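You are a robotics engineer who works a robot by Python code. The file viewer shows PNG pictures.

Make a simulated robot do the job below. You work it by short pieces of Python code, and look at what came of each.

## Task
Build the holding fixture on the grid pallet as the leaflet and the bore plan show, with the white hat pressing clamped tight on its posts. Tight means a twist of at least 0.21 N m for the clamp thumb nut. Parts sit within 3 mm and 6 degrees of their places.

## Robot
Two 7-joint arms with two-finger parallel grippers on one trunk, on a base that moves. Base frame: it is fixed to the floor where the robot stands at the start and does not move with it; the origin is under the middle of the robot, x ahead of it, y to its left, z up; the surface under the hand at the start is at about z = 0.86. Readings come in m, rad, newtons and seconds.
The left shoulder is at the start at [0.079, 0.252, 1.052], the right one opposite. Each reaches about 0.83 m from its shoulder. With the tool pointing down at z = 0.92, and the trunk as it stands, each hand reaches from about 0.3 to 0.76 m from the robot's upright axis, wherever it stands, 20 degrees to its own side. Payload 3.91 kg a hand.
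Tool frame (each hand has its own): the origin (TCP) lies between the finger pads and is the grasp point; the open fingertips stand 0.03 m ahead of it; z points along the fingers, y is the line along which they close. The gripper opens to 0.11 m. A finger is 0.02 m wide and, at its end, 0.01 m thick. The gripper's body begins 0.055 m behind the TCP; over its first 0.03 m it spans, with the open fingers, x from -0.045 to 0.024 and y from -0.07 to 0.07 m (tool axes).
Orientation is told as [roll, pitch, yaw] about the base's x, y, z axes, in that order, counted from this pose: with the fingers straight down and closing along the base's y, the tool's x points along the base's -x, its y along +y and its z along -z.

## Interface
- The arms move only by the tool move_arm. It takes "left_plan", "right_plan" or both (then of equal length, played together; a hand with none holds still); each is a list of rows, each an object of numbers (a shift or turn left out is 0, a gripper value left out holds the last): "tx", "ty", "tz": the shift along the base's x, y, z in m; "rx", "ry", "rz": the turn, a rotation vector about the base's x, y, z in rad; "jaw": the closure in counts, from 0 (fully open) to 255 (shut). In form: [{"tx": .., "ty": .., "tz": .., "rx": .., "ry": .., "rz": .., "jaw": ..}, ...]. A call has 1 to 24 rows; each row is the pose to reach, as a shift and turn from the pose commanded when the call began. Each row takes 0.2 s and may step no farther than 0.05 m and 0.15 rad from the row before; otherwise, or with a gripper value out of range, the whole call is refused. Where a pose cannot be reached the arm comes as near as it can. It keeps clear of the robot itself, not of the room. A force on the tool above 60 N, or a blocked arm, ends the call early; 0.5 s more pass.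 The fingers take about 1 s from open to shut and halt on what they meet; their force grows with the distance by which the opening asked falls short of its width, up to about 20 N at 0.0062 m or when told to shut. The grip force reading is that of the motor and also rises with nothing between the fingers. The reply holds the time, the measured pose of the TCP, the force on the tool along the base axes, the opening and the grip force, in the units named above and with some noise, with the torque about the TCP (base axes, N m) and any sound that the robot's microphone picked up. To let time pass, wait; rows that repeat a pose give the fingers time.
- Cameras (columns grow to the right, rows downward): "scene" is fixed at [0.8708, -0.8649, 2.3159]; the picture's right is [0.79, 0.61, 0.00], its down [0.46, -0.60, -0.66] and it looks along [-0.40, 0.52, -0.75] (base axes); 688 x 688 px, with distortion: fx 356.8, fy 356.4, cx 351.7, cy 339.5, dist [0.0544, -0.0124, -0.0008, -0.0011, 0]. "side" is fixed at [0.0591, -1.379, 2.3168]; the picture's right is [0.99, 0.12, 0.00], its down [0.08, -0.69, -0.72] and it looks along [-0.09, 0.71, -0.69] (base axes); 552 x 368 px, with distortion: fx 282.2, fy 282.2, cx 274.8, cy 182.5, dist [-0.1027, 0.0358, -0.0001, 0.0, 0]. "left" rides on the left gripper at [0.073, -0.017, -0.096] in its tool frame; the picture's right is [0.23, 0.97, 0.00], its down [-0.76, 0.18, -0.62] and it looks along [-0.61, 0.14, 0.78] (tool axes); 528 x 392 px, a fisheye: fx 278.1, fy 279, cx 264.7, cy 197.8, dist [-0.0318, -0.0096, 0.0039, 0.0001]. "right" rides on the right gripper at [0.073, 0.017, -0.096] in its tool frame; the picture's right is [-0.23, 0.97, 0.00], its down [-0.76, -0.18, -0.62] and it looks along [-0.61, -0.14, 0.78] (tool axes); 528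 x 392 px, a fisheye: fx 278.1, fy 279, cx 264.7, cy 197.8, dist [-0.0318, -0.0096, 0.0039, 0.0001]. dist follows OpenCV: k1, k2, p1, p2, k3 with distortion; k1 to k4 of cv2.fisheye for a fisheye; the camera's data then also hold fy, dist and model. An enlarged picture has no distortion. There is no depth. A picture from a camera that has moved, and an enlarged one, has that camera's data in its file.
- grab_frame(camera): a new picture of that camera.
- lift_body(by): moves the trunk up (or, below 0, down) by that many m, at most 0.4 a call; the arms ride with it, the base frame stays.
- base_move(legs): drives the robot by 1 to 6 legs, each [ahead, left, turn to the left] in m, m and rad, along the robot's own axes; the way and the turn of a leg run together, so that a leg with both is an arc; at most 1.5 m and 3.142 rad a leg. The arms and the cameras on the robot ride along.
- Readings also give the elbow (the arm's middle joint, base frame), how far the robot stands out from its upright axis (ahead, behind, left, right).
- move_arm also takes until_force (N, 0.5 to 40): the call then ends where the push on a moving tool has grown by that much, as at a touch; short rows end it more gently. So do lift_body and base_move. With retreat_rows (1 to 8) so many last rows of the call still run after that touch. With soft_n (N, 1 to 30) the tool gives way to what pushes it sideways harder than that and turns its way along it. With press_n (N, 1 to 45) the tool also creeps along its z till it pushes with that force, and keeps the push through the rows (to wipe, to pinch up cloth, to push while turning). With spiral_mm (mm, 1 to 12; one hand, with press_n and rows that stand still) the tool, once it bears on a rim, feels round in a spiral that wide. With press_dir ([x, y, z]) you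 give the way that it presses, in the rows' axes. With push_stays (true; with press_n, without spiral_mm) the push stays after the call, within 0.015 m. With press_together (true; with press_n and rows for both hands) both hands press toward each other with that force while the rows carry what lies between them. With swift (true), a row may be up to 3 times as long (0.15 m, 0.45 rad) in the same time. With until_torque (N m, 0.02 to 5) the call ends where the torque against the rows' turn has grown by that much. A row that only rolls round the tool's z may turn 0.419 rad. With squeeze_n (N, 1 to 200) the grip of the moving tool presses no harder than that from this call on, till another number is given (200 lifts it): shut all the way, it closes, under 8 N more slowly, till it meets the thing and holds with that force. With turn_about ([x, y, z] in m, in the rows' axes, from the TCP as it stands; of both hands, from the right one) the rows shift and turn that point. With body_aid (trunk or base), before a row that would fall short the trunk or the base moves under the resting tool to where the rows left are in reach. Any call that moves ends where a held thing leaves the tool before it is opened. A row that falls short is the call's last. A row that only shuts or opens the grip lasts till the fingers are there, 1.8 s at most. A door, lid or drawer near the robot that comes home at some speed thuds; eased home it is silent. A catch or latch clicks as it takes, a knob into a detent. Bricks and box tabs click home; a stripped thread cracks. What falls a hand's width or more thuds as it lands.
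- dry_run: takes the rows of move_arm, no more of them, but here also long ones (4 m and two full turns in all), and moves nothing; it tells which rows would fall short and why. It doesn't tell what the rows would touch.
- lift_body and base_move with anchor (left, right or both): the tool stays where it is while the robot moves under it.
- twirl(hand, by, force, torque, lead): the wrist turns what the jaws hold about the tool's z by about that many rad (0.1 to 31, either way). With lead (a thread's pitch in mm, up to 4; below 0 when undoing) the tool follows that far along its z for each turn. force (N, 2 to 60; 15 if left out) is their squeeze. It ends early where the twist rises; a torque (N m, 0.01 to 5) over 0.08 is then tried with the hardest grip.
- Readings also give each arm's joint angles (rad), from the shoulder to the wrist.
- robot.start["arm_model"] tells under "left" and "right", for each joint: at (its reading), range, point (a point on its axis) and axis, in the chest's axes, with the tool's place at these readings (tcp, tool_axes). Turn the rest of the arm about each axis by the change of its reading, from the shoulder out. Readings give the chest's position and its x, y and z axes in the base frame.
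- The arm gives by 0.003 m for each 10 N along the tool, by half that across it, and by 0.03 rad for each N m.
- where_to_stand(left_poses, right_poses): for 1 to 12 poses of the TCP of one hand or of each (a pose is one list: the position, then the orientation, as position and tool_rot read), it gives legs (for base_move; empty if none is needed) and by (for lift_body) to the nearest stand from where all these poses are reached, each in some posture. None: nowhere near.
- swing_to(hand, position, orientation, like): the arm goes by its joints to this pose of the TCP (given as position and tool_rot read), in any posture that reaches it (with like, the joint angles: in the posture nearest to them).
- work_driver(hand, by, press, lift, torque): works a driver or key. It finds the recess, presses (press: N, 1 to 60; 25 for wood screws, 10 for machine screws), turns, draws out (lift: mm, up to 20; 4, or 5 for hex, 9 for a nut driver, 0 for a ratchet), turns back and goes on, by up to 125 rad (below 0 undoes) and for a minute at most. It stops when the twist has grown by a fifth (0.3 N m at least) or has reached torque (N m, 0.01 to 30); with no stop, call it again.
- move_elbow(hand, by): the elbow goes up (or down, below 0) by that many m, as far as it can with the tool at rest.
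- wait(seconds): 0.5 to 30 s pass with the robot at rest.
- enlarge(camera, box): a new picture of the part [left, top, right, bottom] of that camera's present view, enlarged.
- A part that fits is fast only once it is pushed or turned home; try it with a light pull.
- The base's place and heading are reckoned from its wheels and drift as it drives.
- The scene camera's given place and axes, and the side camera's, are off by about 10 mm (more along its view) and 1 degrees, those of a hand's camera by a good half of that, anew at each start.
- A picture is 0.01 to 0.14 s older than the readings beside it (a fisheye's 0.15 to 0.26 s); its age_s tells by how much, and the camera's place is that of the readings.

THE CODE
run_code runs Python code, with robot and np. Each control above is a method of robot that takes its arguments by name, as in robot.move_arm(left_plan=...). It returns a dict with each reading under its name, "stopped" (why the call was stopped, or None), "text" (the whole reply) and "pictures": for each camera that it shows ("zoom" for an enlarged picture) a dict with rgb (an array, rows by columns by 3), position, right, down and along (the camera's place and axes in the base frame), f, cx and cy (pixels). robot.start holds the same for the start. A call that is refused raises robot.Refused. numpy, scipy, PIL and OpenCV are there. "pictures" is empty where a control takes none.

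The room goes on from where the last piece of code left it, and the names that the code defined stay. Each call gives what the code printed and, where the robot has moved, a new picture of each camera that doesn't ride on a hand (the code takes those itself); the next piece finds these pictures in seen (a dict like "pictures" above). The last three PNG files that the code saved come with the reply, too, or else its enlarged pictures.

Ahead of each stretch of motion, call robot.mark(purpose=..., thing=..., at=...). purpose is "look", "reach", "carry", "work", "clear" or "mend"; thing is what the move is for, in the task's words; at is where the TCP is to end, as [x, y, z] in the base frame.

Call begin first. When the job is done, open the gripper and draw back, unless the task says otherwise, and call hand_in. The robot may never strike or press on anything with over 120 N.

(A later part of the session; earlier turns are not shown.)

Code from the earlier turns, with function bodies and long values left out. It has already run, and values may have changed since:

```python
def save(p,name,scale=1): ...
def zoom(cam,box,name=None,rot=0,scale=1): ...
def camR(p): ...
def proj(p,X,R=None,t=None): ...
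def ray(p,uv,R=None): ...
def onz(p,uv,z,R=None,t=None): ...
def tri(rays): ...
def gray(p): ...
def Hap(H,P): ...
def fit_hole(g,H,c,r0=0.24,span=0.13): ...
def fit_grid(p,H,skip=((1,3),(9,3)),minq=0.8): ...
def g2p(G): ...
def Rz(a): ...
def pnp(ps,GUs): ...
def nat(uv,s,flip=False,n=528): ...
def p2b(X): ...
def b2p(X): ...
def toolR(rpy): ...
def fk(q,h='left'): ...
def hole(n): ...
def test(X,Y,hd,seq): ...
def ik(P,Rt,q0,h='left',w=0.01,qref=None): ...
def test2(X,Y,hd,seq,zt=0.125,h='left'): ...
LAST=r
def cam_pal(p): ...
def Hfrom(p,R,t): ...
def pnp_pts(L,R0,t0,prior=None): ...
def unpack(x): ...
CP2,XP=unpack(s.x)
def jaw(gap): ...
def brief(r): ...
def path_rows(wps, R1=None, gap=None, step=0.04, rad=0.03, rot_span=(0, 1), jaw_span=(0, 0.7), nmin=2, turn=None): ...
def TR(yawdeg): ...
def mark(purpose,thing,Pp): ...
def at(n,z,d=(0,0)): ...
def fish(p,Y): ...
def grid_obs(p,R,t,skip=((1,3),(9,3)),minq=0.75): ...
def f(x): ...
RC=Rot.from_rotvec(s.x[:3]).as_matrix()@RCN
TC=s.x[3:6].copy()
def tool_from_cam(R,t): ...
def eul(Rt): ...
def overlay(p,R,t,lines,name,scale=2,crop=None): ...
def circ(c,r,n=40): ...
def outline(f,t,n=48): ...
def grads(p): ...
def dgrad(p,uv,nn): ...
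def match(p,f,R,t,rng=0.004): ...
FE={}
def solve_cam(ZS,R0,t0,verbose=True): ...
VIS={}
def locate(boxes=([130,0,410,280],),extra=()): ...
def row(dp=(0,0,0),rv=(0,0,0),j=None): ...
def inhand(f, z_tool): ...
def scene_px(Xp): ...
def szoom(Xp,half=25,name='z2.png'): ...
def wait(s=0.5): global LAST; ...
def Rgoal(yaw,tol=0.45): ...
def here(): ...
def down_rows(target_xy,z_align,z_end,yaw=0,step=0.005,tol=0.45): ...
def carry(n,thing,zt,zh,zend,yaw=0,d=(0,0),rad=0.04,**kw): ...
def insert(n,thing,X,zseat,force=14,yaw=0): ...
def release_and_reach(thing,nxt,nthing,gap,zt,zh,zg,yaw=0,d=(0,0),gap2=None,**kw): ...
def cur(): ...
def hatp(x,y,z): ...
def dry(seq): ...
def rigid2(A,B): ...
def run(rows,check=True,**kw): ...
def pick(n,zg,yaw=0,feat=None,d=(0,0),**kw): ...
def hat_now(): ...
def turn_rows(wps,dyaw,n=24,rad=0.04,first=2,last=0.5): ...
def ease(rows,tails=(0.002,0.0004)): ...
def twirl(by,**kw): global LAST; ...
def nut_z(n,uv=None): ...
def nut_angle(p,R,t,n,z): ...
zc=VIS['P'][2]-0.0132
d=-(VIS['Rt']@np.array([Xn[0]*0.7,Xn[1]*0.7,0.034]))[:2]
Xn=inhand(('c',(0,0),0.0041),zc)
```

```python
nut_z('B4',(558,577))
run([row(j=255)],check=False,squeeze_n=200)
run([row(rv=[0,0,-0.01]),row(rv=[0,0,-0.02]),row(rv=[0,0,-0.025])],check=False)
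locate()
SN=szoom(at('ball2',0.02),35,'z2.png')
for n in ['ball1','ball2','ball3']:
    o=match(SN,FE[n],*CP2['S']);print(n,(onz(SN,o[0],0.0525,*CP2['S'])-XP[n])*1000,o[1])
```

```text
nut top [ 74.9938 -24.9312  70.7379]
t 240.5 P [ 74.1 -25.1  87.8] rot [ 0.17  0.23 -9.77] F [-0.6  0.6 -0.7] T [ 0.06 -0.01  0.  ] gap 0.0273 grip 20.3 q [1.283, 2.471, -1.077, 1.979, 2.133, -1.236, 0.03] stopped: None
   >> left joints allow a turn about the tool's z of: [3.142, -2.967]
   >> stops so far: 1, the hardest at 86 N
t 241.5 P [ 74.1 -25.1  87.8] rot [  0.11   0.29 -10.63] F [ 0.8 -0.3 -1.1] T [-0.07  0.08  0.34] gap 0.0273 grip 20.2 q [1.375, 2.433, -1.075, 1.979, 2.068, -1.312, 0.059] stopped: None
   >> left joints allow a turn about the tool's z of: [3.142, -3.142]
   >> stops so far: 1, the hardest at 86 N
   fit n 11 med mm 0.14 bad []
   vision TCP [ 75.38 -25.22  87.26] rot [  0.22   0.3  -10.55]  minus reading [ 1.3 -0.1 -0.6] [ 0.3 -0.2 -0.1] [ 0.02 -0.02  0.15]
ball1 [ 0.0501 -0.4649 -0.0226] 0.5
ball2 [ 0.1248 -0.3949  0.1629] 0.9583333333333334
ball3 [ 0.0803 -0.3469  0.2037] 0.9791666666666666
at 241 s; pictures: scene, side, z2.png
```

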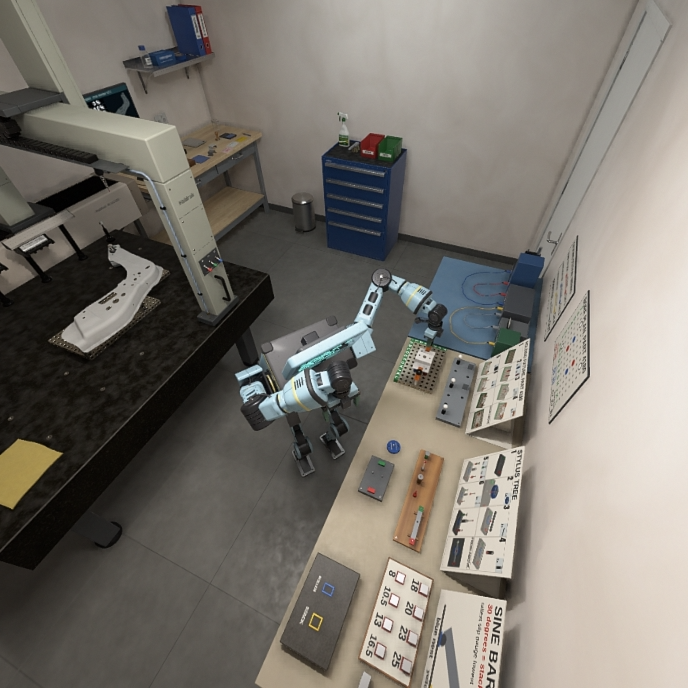

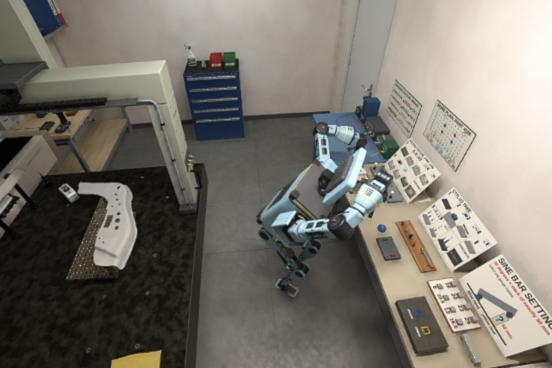

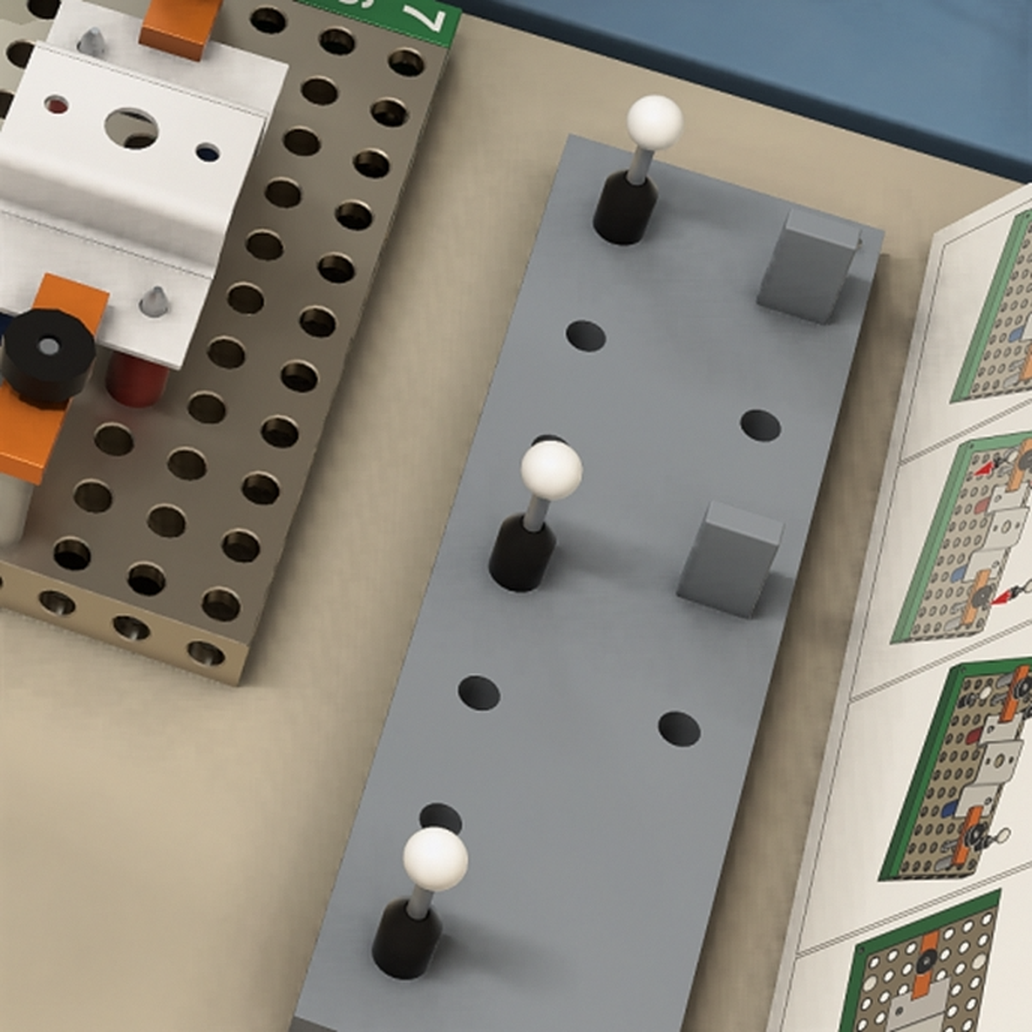

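```python
release_and_reach('clamp thumb nut','ball1','tooling ball',0.043,0.122,0.100,0.036,yaw=0.6,rot_span=(0.2,0.8))
SZ=szoom(at('F4',0.04),15)
print(dry([(at('ball1',0.036),0),(at('ball1',0.14),0),(at('B4',0.14),0),(at('B1',0.14),0),(at('B1',0.035),0)]))
```

```text
t 242.0 P [ 74.1 -25.1  87.8] rot [  0.11   0.29 -11.26] F [ 0.4  0.2 -0.5] T [ 0.    0.01 -0.06] gap 0.0434 grip 0.1 q [1.377, 2.433, -1.077, 1.977, 2.068, -1.312, 0.051] stopped: None
   >> left joints allow a turn about the tool's z of: [3.142, -3.142]
   >> stops so far: 1, the hardest at 86 N
t 243.9 P [235.2 -39.5 101.1] rot [-0.17 -0.29  0.08] F [0.4 0.3 0.6] T [ 0.03 -0.03 -0.03] gap 0.0434 grip 0.0 q [0.988, 2.0, -0.579, 1.389, 1.981, -1.518, 0.222] stopped: None
   >> left joints allow a turn about the tool's z of: [3.142, -3.142]
   >> stops so far: 1, the hardest at 86 N
   fit n 5 med mm 0.06 bad []
   vision TCP [235.26 -39.31 102.14] rot [-0.17 -0.29  0.01]  minus reading [0.  0.2 1. ] [-0.7 -1.8  2.9] [-0.01 -0.01 -0.04]
every row is in reach
at 244 s; pictures: scene, side, z1.png, z2.png
```

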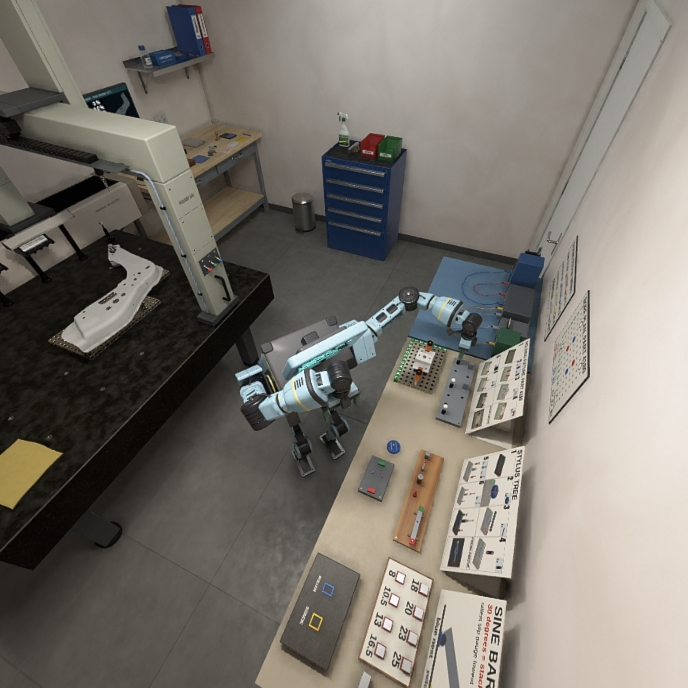

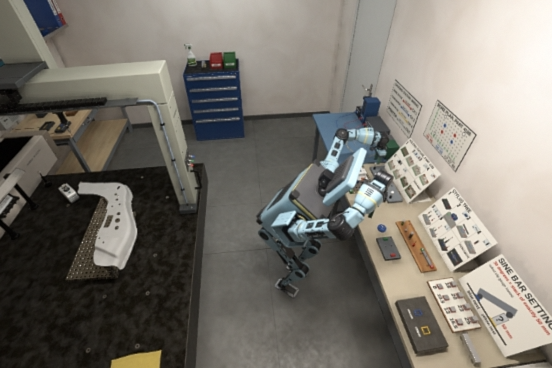

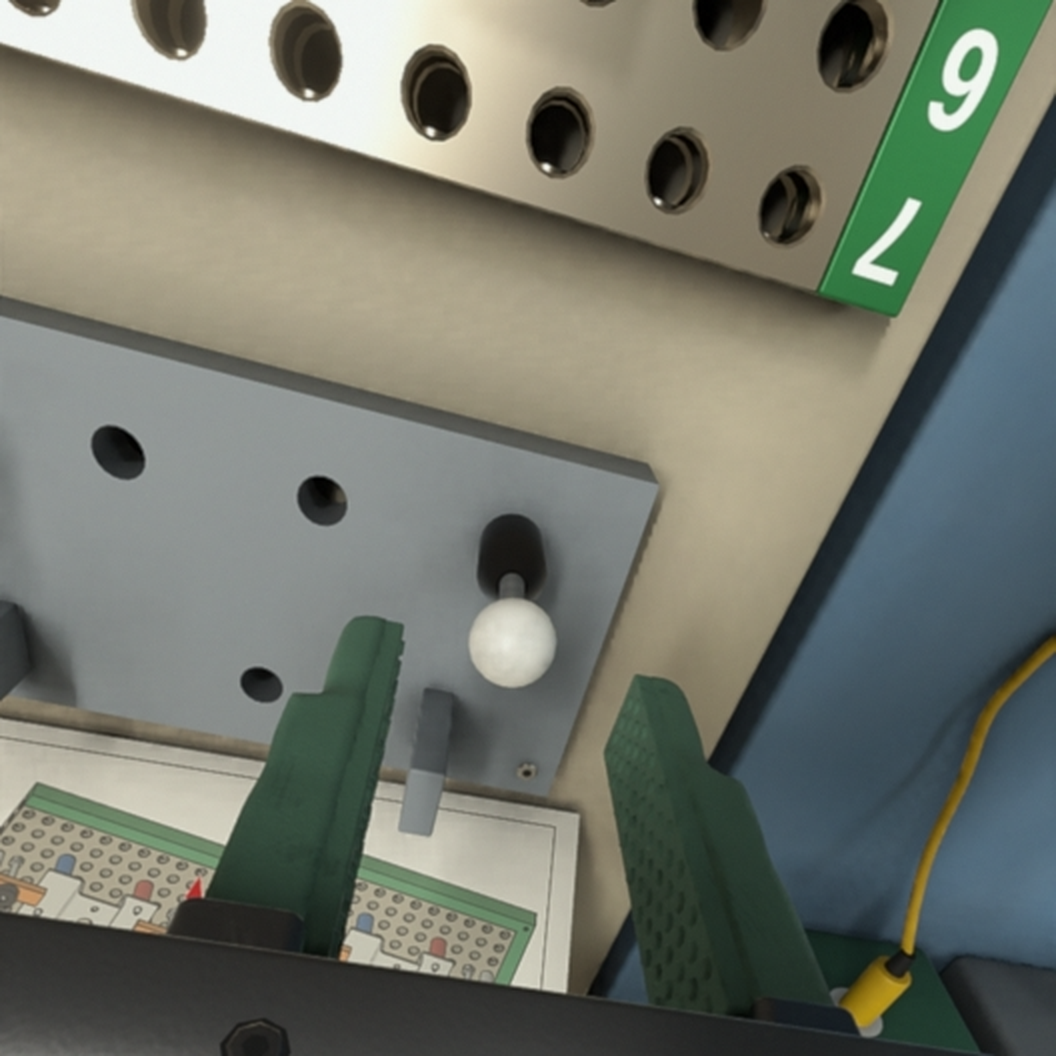

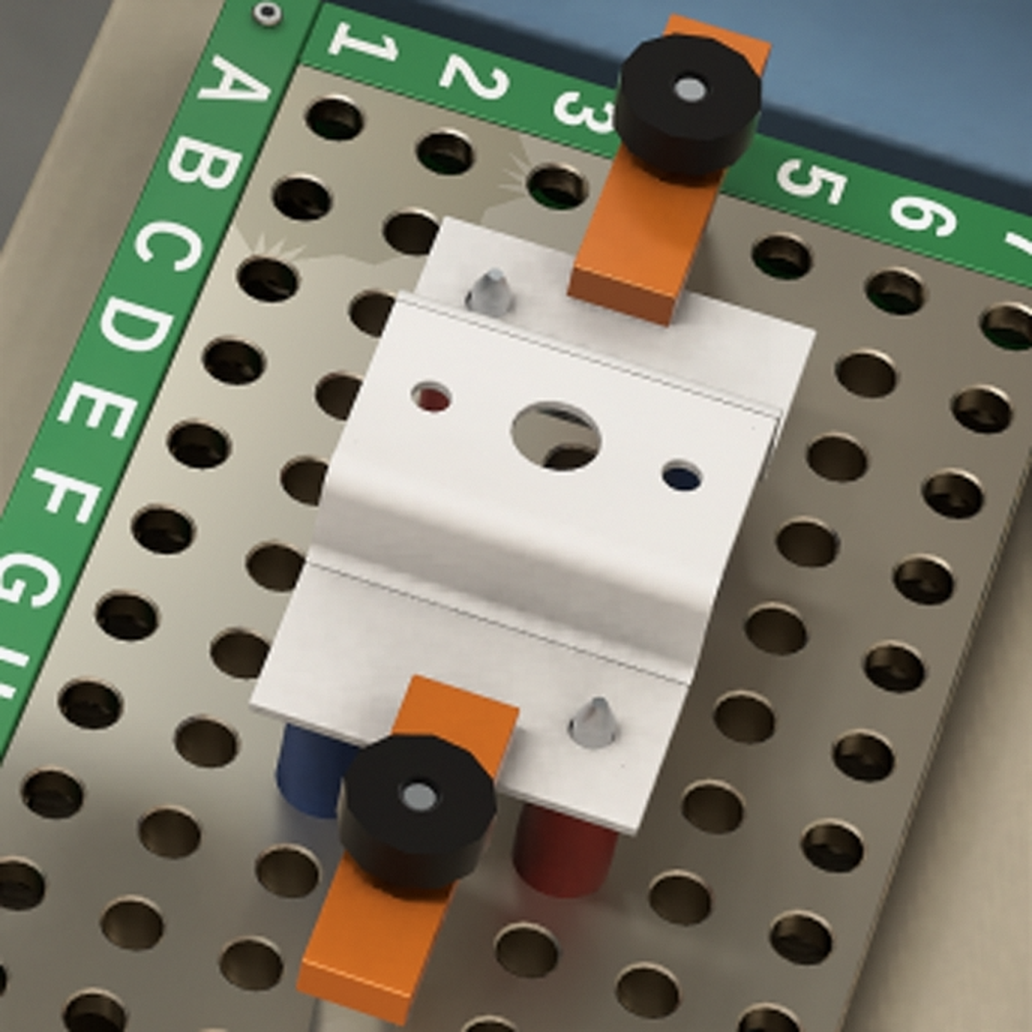

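```python
def foot(zf):
    # sideways and fore-aft place of the foot's near lower rim in the tool frame
    p=zoom('left',[215,110,315,210]);a=np.radians(np.linspace(-75,45,30));best=(-1,None)
    for dx in np.arange(-0.003,0.00301,0.0001):
        for dy in np.arange(-0.002,0.00201,0.0001):
            uv=proj(p,np.c_[dx+0.0085*np.cos(a),dy+0.0085*np.sin(a),0*a+zf],RC,TC);tg=np.gradient(uv,axis=0);nn=np.c_[tg[:,1],-tg[:,0]];nn/=np.linalg.norm(nn,axis=1)[:,None]
            sc=np.log(1+dgrad(p,uv,nn)).mean()
            if sc>best[0]: best=(sc,np.array([dx,dy,zf]))
    print('   foot',(best[1]*1000).round(2),round(best[0],2));overlay(p,RC,TC,[circ(best[1],0.0085)],'z3.png');return best[1]
def ball_pick(n,h,zt):
    global zc
    pick(n,0.035,yaw=0)
    FE.pop(n);locate();zc=here()[2]-0.0525
    inhand(('s',(0,0),0.0095),zc);foot(zc+0.0563)
    assert 0.015<LAST['left_finger_gap']<0.021
    carry(h,'tooling ball',zt,0.064,0.039,rad=0.035 if zt>0.1 else 0.02)
    FE['t'+n]=('c',at(n,-0.0036),0.0063)
    Xb=inhand(('s',(0,0),0.0095),zc);Xf=foot(zc+0.0563)
    return Xb,Xf
Xb,Xf=ball_pick('ball1','B1',0.143)
SZ=szoom(at('B1',0.02),15)
```

```text
t 247.1 P [234.5 -38.8  34.7] rot [-0.17 -0.29 -0.03] F [ 0.1 -0.4 -0.8] T [-0.01 -0.01  0.02] gap 0.0434 grip 0.0 q [1.03, 1.955, -0.745, 1.454, 1.951, -1.365, 0.244] stopped: None
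   >> left joints allow a turn about the tool's z of: [3.316, -3.142]
   >> stops so far: 1, the hardest at 86 N
   fit n 4 med mm 0.11 bad []
   vision TCP [234.44 -38.49  36.51] rot [-0.17 -0.37 -0.03]  minus reading [-0.   0.3  1.8] [ 0.1 -0.7  2.3] [-0.02 -0.02 -0.03]
t 247.9 P [234.4 -38.9  34.7] rot [-0.17 -0.29 -0.03] F [ 0.1  0.8 -0.3] T [-0.01  0.    0.  ] gap 0.0177 grip 20.5 q [1.03, 1.955, -0.745, 1.456, 1.951, -1.365, 0.244] stopped: None
   >> left joints allow a turn about the tool's z of: [3.316, -3.142]
   >> stops so far: 1, the hardest at 86 N
   fit n 4 med mm 0.11 bad []
   vision TCP [234.39 -38.55  34.56] rot [-0.16 -0.36 -0.05]  minus reading [-0.1  0.3 -0.2] [ 0.  -0.6  0.3] [-0.   -0.01 -0.05]
   in hand [ -1.96   1.87 -17.94] q 0.48
   foot [-0.2  -0.2  38.36] 2.85
t 251.0 P [ -0.8 -24.5  64.2] rot [-0.29 -0.06 -0.15] F [-0.  -0.2 -0.9] T [-0.02  0.    0.  ] gap 0.0177 grip 19.8 q [1.866, 2.517, -1.251, 2.208, 1.847, -1.557, 0.347] stopped: None
   >> left joints allow a turn about the tool's z of: [3.316, -2.618]
   >> stops so far: 1, the hardest at 86 N
   fit n 10 med mm 0.10 bad [('A3', 1.0)]
   vision TCP [  0.1  -24.65  63.41] rot [-0.28 -0.11 -0.08]  minus reading [ 0.9 -0.2 -0.8] [0.3 0.3 1.2] [-0.01 -0.01 -0.  ]
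   in hand [ -0.94   0.06 -17.94] q 0.67
   foot [-0.2  -0.2  38.36] 3.45
at 251 s; pictures: scene, side, z1.png, z3.png, z2.png
```

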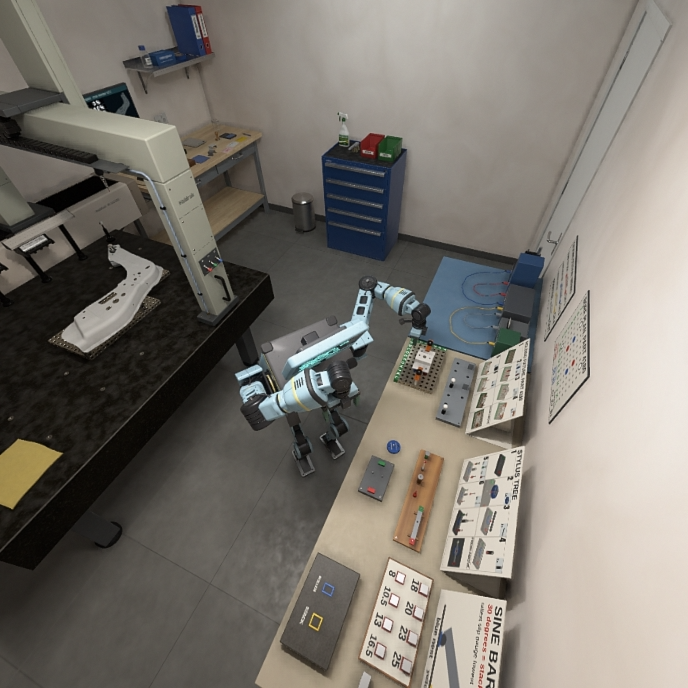

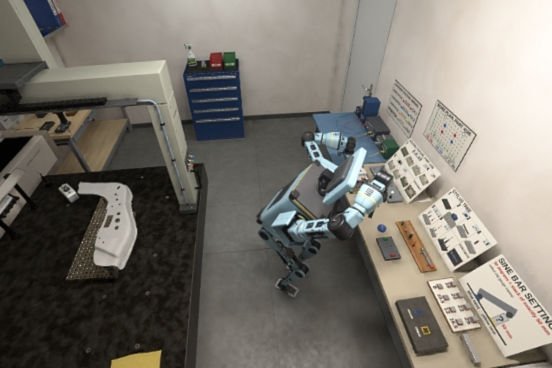

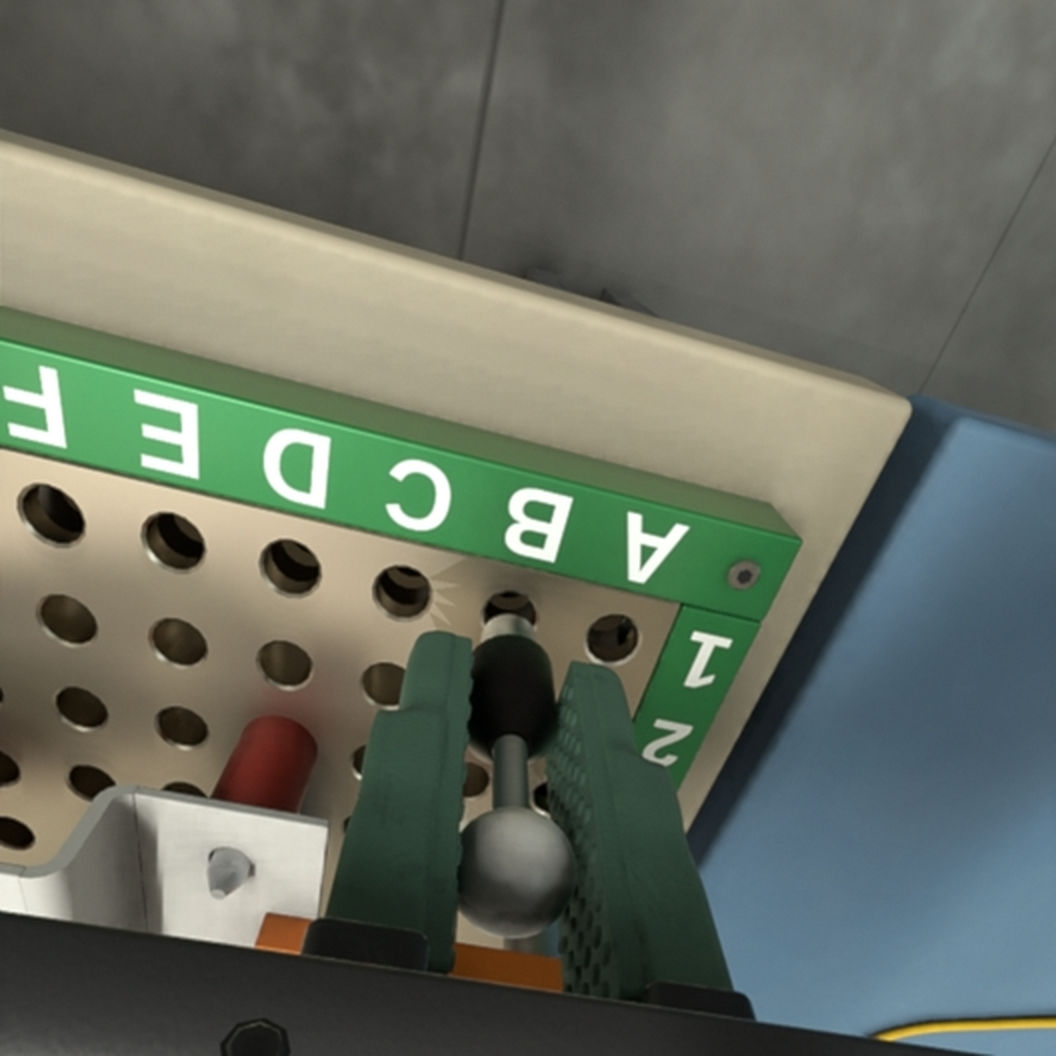

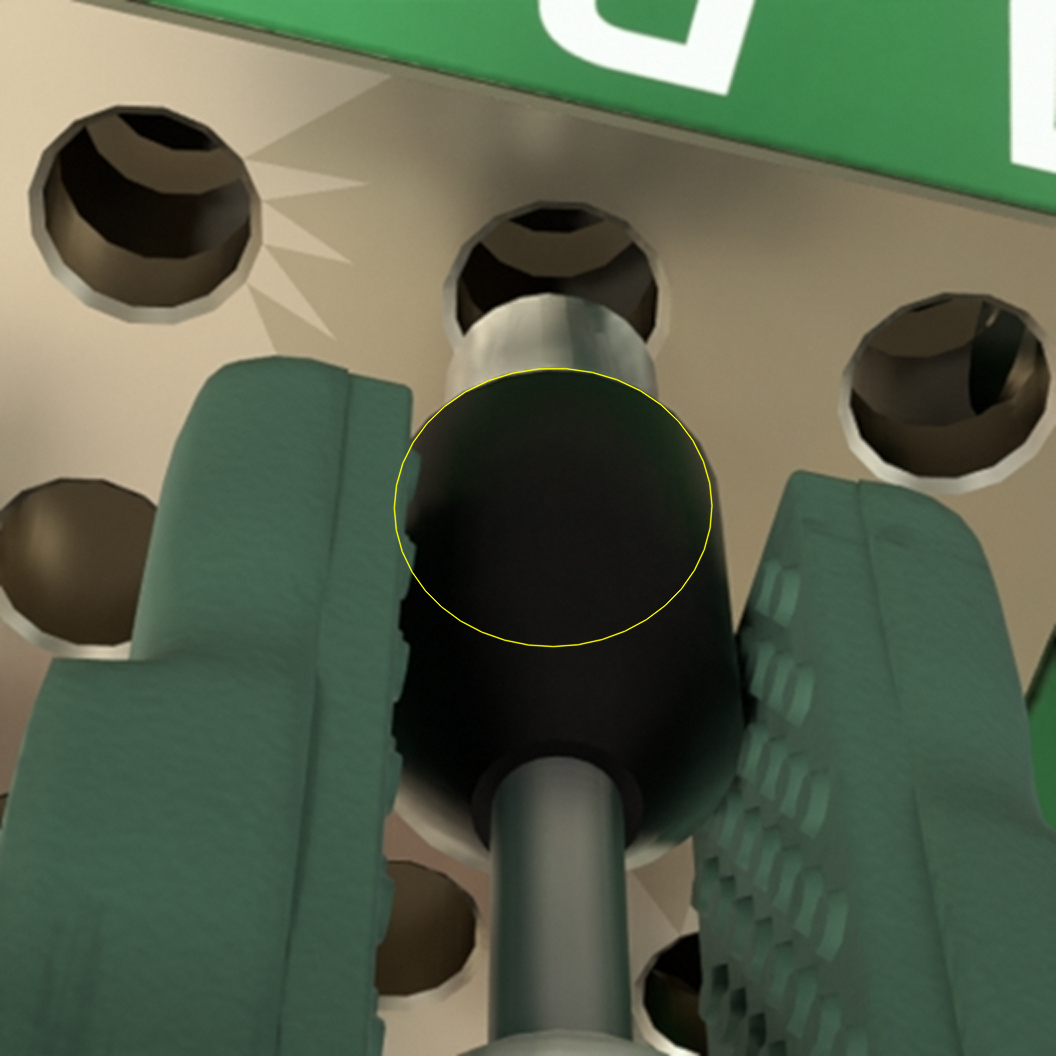

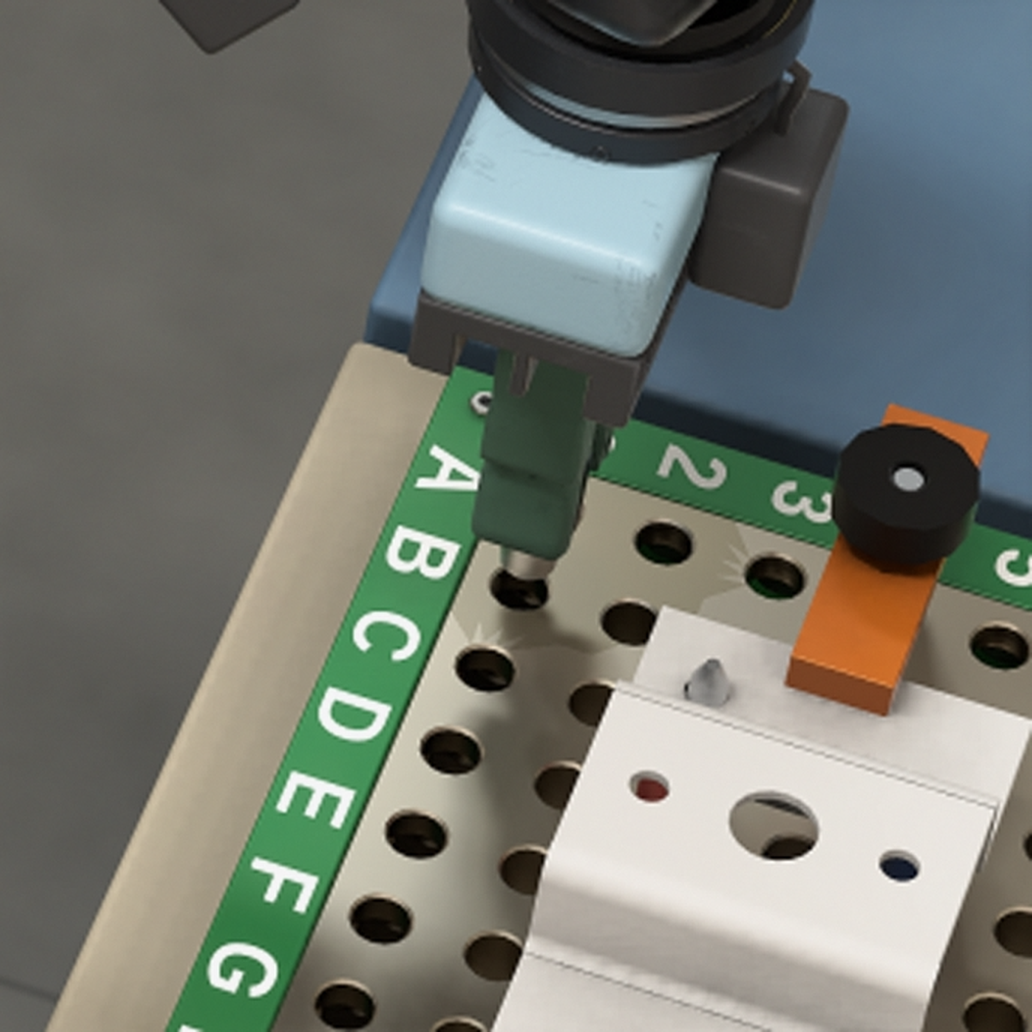

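```python
ok=insert('B1','tooling ball',np.array([-0.0004,-0.0002]),0.0567+zc);save(VIS['Z'][0],'z3.png',1);inhand(('s',(0,0),0.0095),zc)
if ok:
    FE.pop('B1')
    release_and_reach('tooling ball','ball2','tooling ball',0.038,0.130,0.098,0.035)
    SZ=szoom(at('F4',0.03),30)
```

```text
t 253.1 P [ -1.  -24.3  39.7] rot [-0.17 -0.23 -0.15] F [-0.4  0.8  3.8] T [ 0.03 -0.04 -0.02] gap 0.0177 grip 20.4 q [1.869, 2.515, -1.333, 2.231, 1.791, -1.491, 0.354] stopped: stopped in row 7 (left hand): the force on the tool changed by as much as was asked; the commanded pose now lies on the row's line, as far along as the tool got
   >> left joints allow a turn about the tool's z of: [3.316, -2.618]
   >> stops so far: 1, the hardest at 86 N
   >> stopped in row 7 (left hand): the force on the tool changed by as much as was asked; the commanded pose now lies on the row's line, as far along as the tool got
   fit n 4 med mm 0.12 bad []
   vision TCP [ -0.29 -24.68  39.14] rot [-0.1  -0.21 -0.11]  minus reading [ 0.8 -0.4 -0.6] [0.4 0.5 0.5] [-0.   -0.    0.01]
   depth error mm 0.37
   in hand [ -0.71  -0.08 -17.94] q 0.58
t 254.1 P [ -1.  -24.3  39.6] rot [-0.17 -0.11 -0.15] F [ 0.9 -1.1  0.4] T [-0.02  0.01 -0.01] gap 0.0378 grip 0.0 q [1.869, 2.515, -1.332, 2.231, 1.792, -1.492, 0.353] stopped: None
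   >> left joints allow a turn about the tool's z of: [3.316, -2.618]
   >> stops so far: 1, the hardest at 86 N
t 257.6 P [ 236.8 -195.6   98.6] rot [-0.17 -0.11 -0.15] F [ 0.1  0.6 -0.2] T [-0.02 -0.01  0.01] gap 0.0378 grip 0.1 q [0.574, 1.859, 0.058, 1.621, 1.862, -1.611, 0.686] stopped: None
   >> left joints allow a turn about the tool's z of: [3.665, -2.793]
   >> stops so far: 1, the hardest at 86 N
   fit n 12 med mm 0.12 bad []
   vision TCP [ 234.94 -194.21   99.66] rot [-0.11 -0.2  -0.06]  minus reading [-1.8  1.4  1. ] [-0.8  0.5  2.1] [ 0.02 -0.01  0.04]
at 258 s; pictures: scene, side, z3.png, z1.png, z2.png
```

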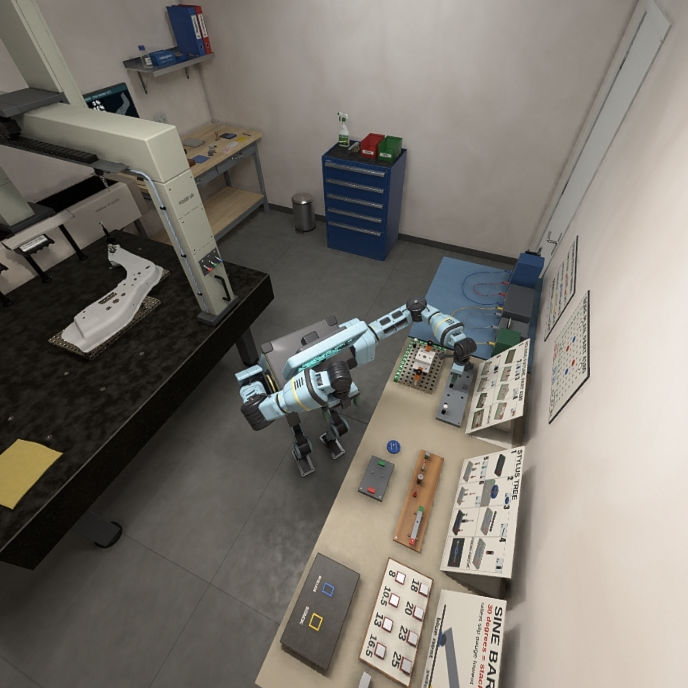

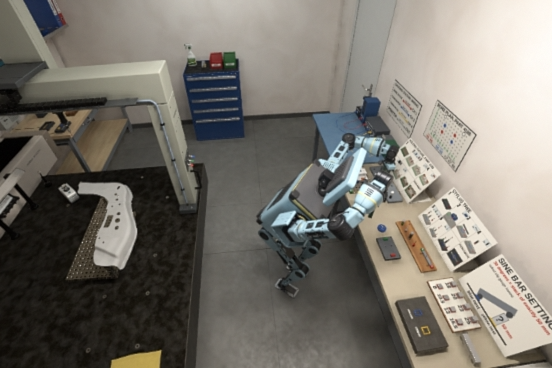

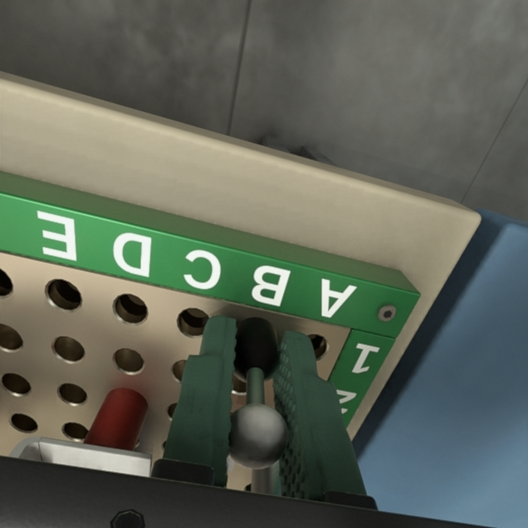

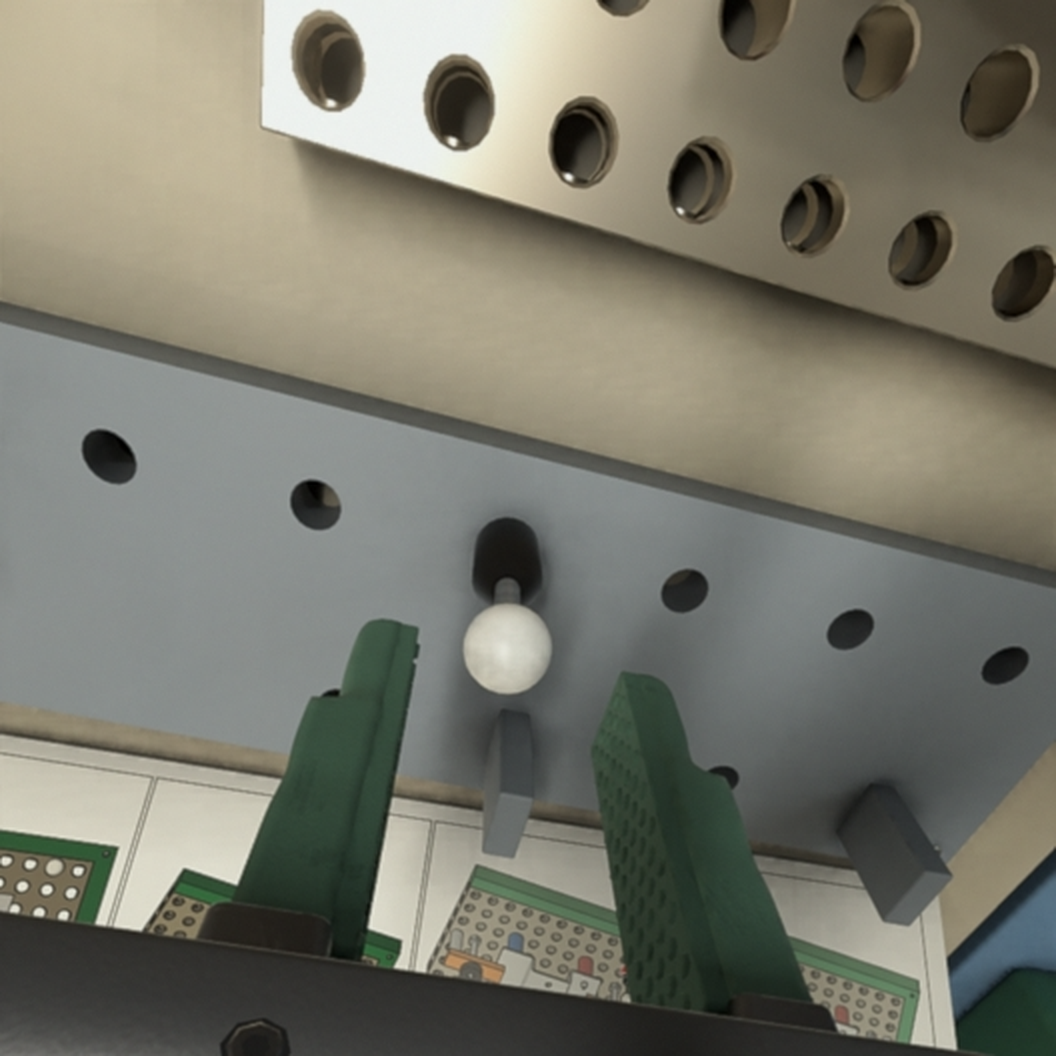

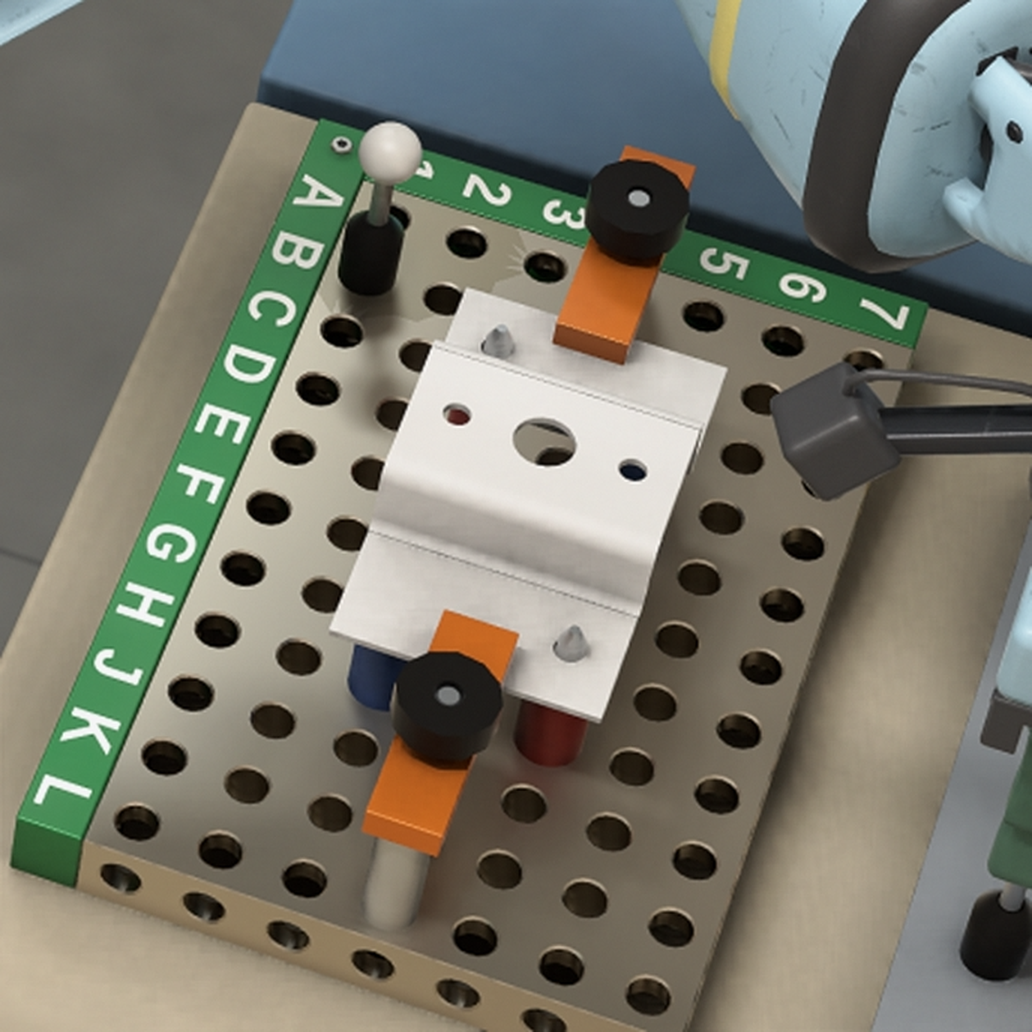

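```python
Xb,Xf=ball_pick('ball2','C7',0.088)
assert np.linalg.norm(Xf[:2])<0.0012 and np.linalg.norm(VIS['P'][:2]-hole('C7')[:2])<0.0025
ok=insert('C7','tooling ball',Xf[:2]+[-0.0002,0],0.0569+zc);save(VIS['Z'][0],'z3.png',1);inhand(('s',(0,0),0.0095),zc)
if ok:
    FE.pop('C7')
    release_and_reach('tooling ball','ball3','tooling ball',0.038,0.125,0.098,0.035)
    SZ=szoom(at('F4',0.03),30)
```

```text
t 260.6 P [ 234.  -196.4   34.3] rot [-0.17 -0.11 -0.15] F [ 0.7 -0.8  0.2] T [-0.02 -0.01  0.01] gap 0.0378 grip 0.2 q [0.586, 1.761, -0.04, 1.679, 1.758, -1.522, 0.719] stopped: None
   >> left joints allow a turn about the tool's z of: [3.665, -2.793]
   >> stops so far: 1, the hardest at 86 N
   fit n 5 med mm 0.07 bad []
   vision TCP [ 234.95 -195.74   38.35] rot [-0.13 -0.21 -0.08]  minus reading [1.  0.7 4. ] [ 0.2 -0.   4.3] [ 0.01 -0.02  0.02]
t 261.1 P [ 234.  -196.2   34.3] rot [-0.17 -0.11 -0.15] F [ 0.3 -0.1  0. ] T [ 0.01 -0.02 -0.01] gap 0.0178 grip 20.4 q [0.586, 1.761, -0.038, 1.679, 1.758, -1.524, 0.719] stopped: None
   >> left joints allow a turn about the tool's z of: [3.665, -2.793]
   >> stops so far: 1, the hardest at 86 N
   fit n 6 med mm 0.06 bad []
   vision TCP [ 234.82 -195.76   34.32] rot [-0.13 -0.2  -0.08]  minus reading [ 0.8  0.4 -0. ] [-0.  -0.3  0.3] [ 0.   -0.02  0.02]
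   in hand [ -0.49   0.08 -18.18] q 0.65
   foot [ 0.2   0.4  38.12] 2.9
t 263.3 P [148.8 -50.9  64.2] rot [-0.23 -0.11 -0.15] F [ 0.   0.  -0.6] T [-0.02  0.    0.01] gap 0.0179 grip 19.3 q [1.312, 2.175, -0.963, 1.81, 1.972, -1.358, 0.351] stopped: None
   >> left joints allow a turn about the tool's z of: [3.316, -3.142]
   >> stops so far: 1, the hardest at 86 N
   fit n 10 med mm 0.07 bad []
   vision TCP [149.09 -49.88  64.07] rot [-0.22 -0.17 -0.09]  minus reading [ 0.3  1.  -0.2] [ 0.7 -0.3 -0.3] [-0.01 -0.03 -0.01]
   in hand [  0.21   0.24 -18.18] q 0.46
   foot [ 0.2   0.   38.12] 3.38
t 264.8 P [151.9 -49.6  54.9] rot [-0.17 -0.29 -0.15] F [0.7 0.7 2.7] T [ 0.01 -0.05  0.02] gap 0.0178 grip 20.2 q [1.307, 2.162, -0.979, 1.806, 1.96, -1.335, 0.354] stopped: stopped in row 5 (left hand): the force on the tool changed by as much as was asked; the commanded pose now lies on the row's line, as far along as the tool got
   >> left joints allow a turn about the tool's z of: [3.316, -3.142]
   >> stops so far: 1, the hardest at 86 N
   >> stopped in row 5 (left hand): the force on the tool changed by as much as was asked; the commanded pose now lies on the row's line, as far along as the tool got
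   fit n 10 med mm 0.12 bad []
   vision TCP [152.41 -49.8   54.72] rot [-0.14 -0.35 -0.09]  minus reading [ 0.5 -0.2 -0.2] [-0.6 -1.5  0.3] [-0.04 -0.03  0.  ]
   depth error mm 16.0
   in hand [ -0.35   0.05 -18.18] q 0.56
at 265 s; pictures: scene, side, z1.png, z3.png
```

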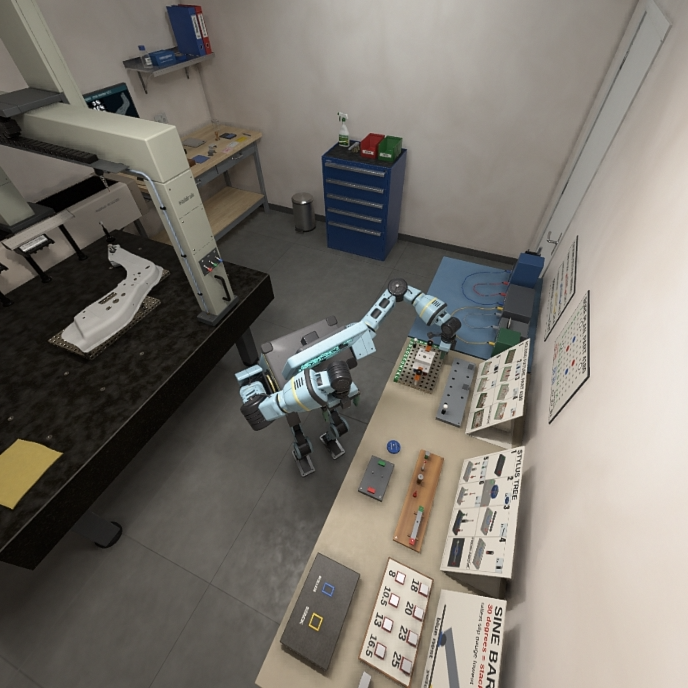

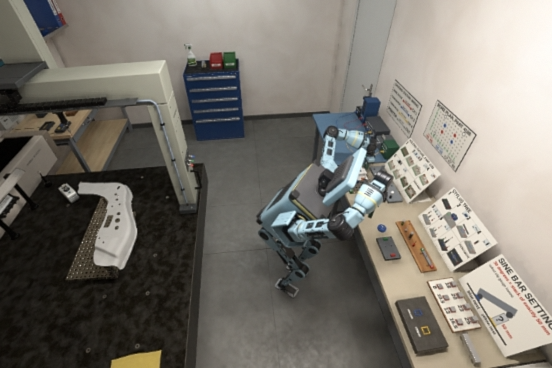

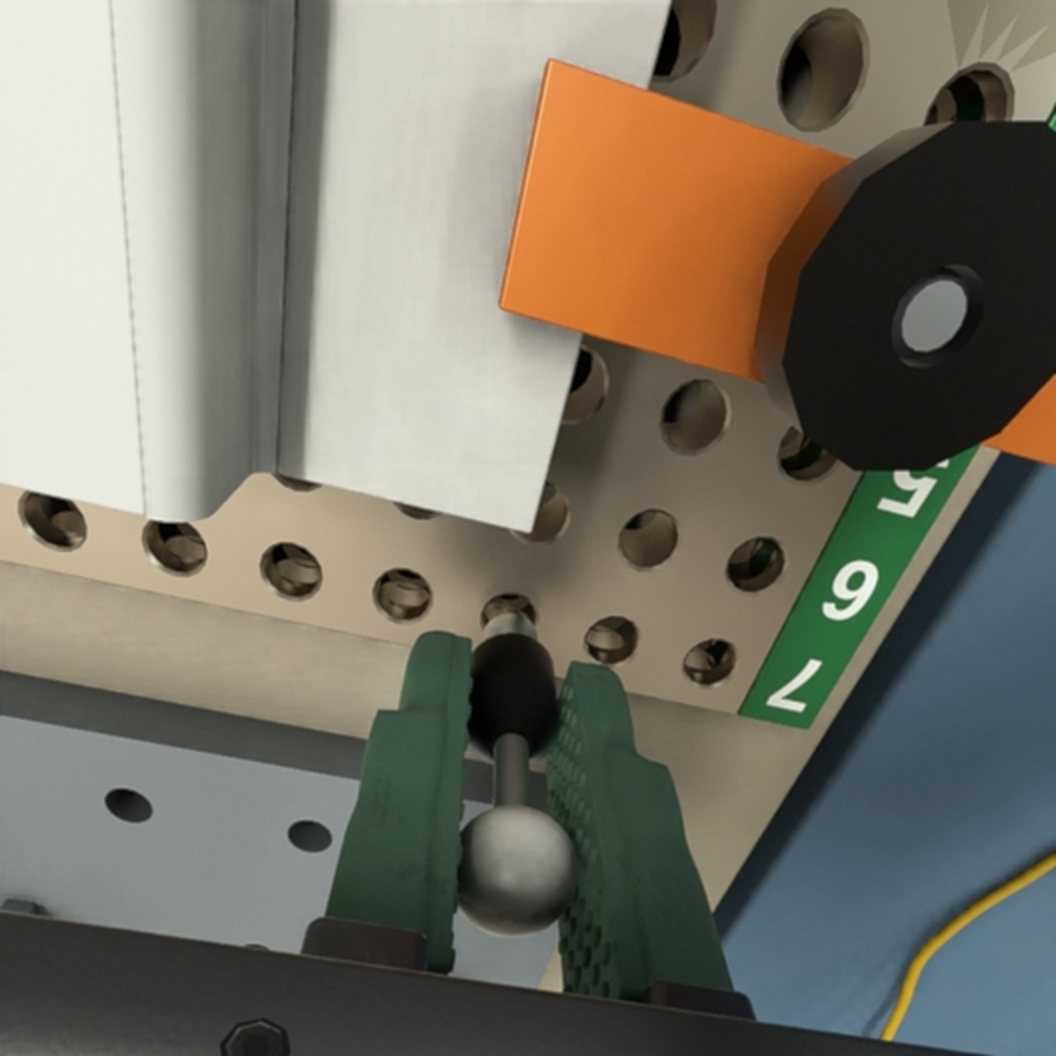

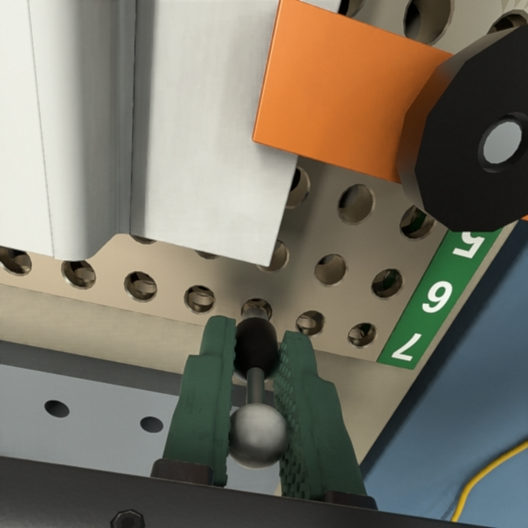

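```python
Xf=foot(zc+0.0563)
mark('mend','tooling ball',at('C7',0.058))
run([row([-0.0003,0,0.003]),row([-0.0016,-0.0001,0.0035]),row([-0.0018,-0.0001,0.0032])],check=False)
locate();Xf=foot(zc+0.0563)
```

```text
foot [-0.1  -0.1  38.12] 3.17
t 265.6 P [149.  -50.7  56.3] rot [-0.23 -0.11 -0.15] F [-0.2  0.  -0.5] T [0.03 0.   0.  ] gap 0.0178 grip 20.5 q [1.312, 2.173, -0.979, 1.817, 1.967, -1.339, 0.354] stopped: None
   >> left joints allow a turn about the tool's z of: [3.316, -3.142]
   >> stops so far: 1, the hardest at 86 N
   fit n 9 med mm 0.13 bad []
   vision TCP [150.08 -50.74  56.78] rot [-0.19 -0.18 -0.09]  minus reading [ 1.1 -0.   0.4] [ 0.6 -1.4 -0.1] [-0.04 -0.04  0.01]
   foot [-0.1  -0.1  38.12] 3.21
at 266 s; pictures: scene, side, z3.png
```

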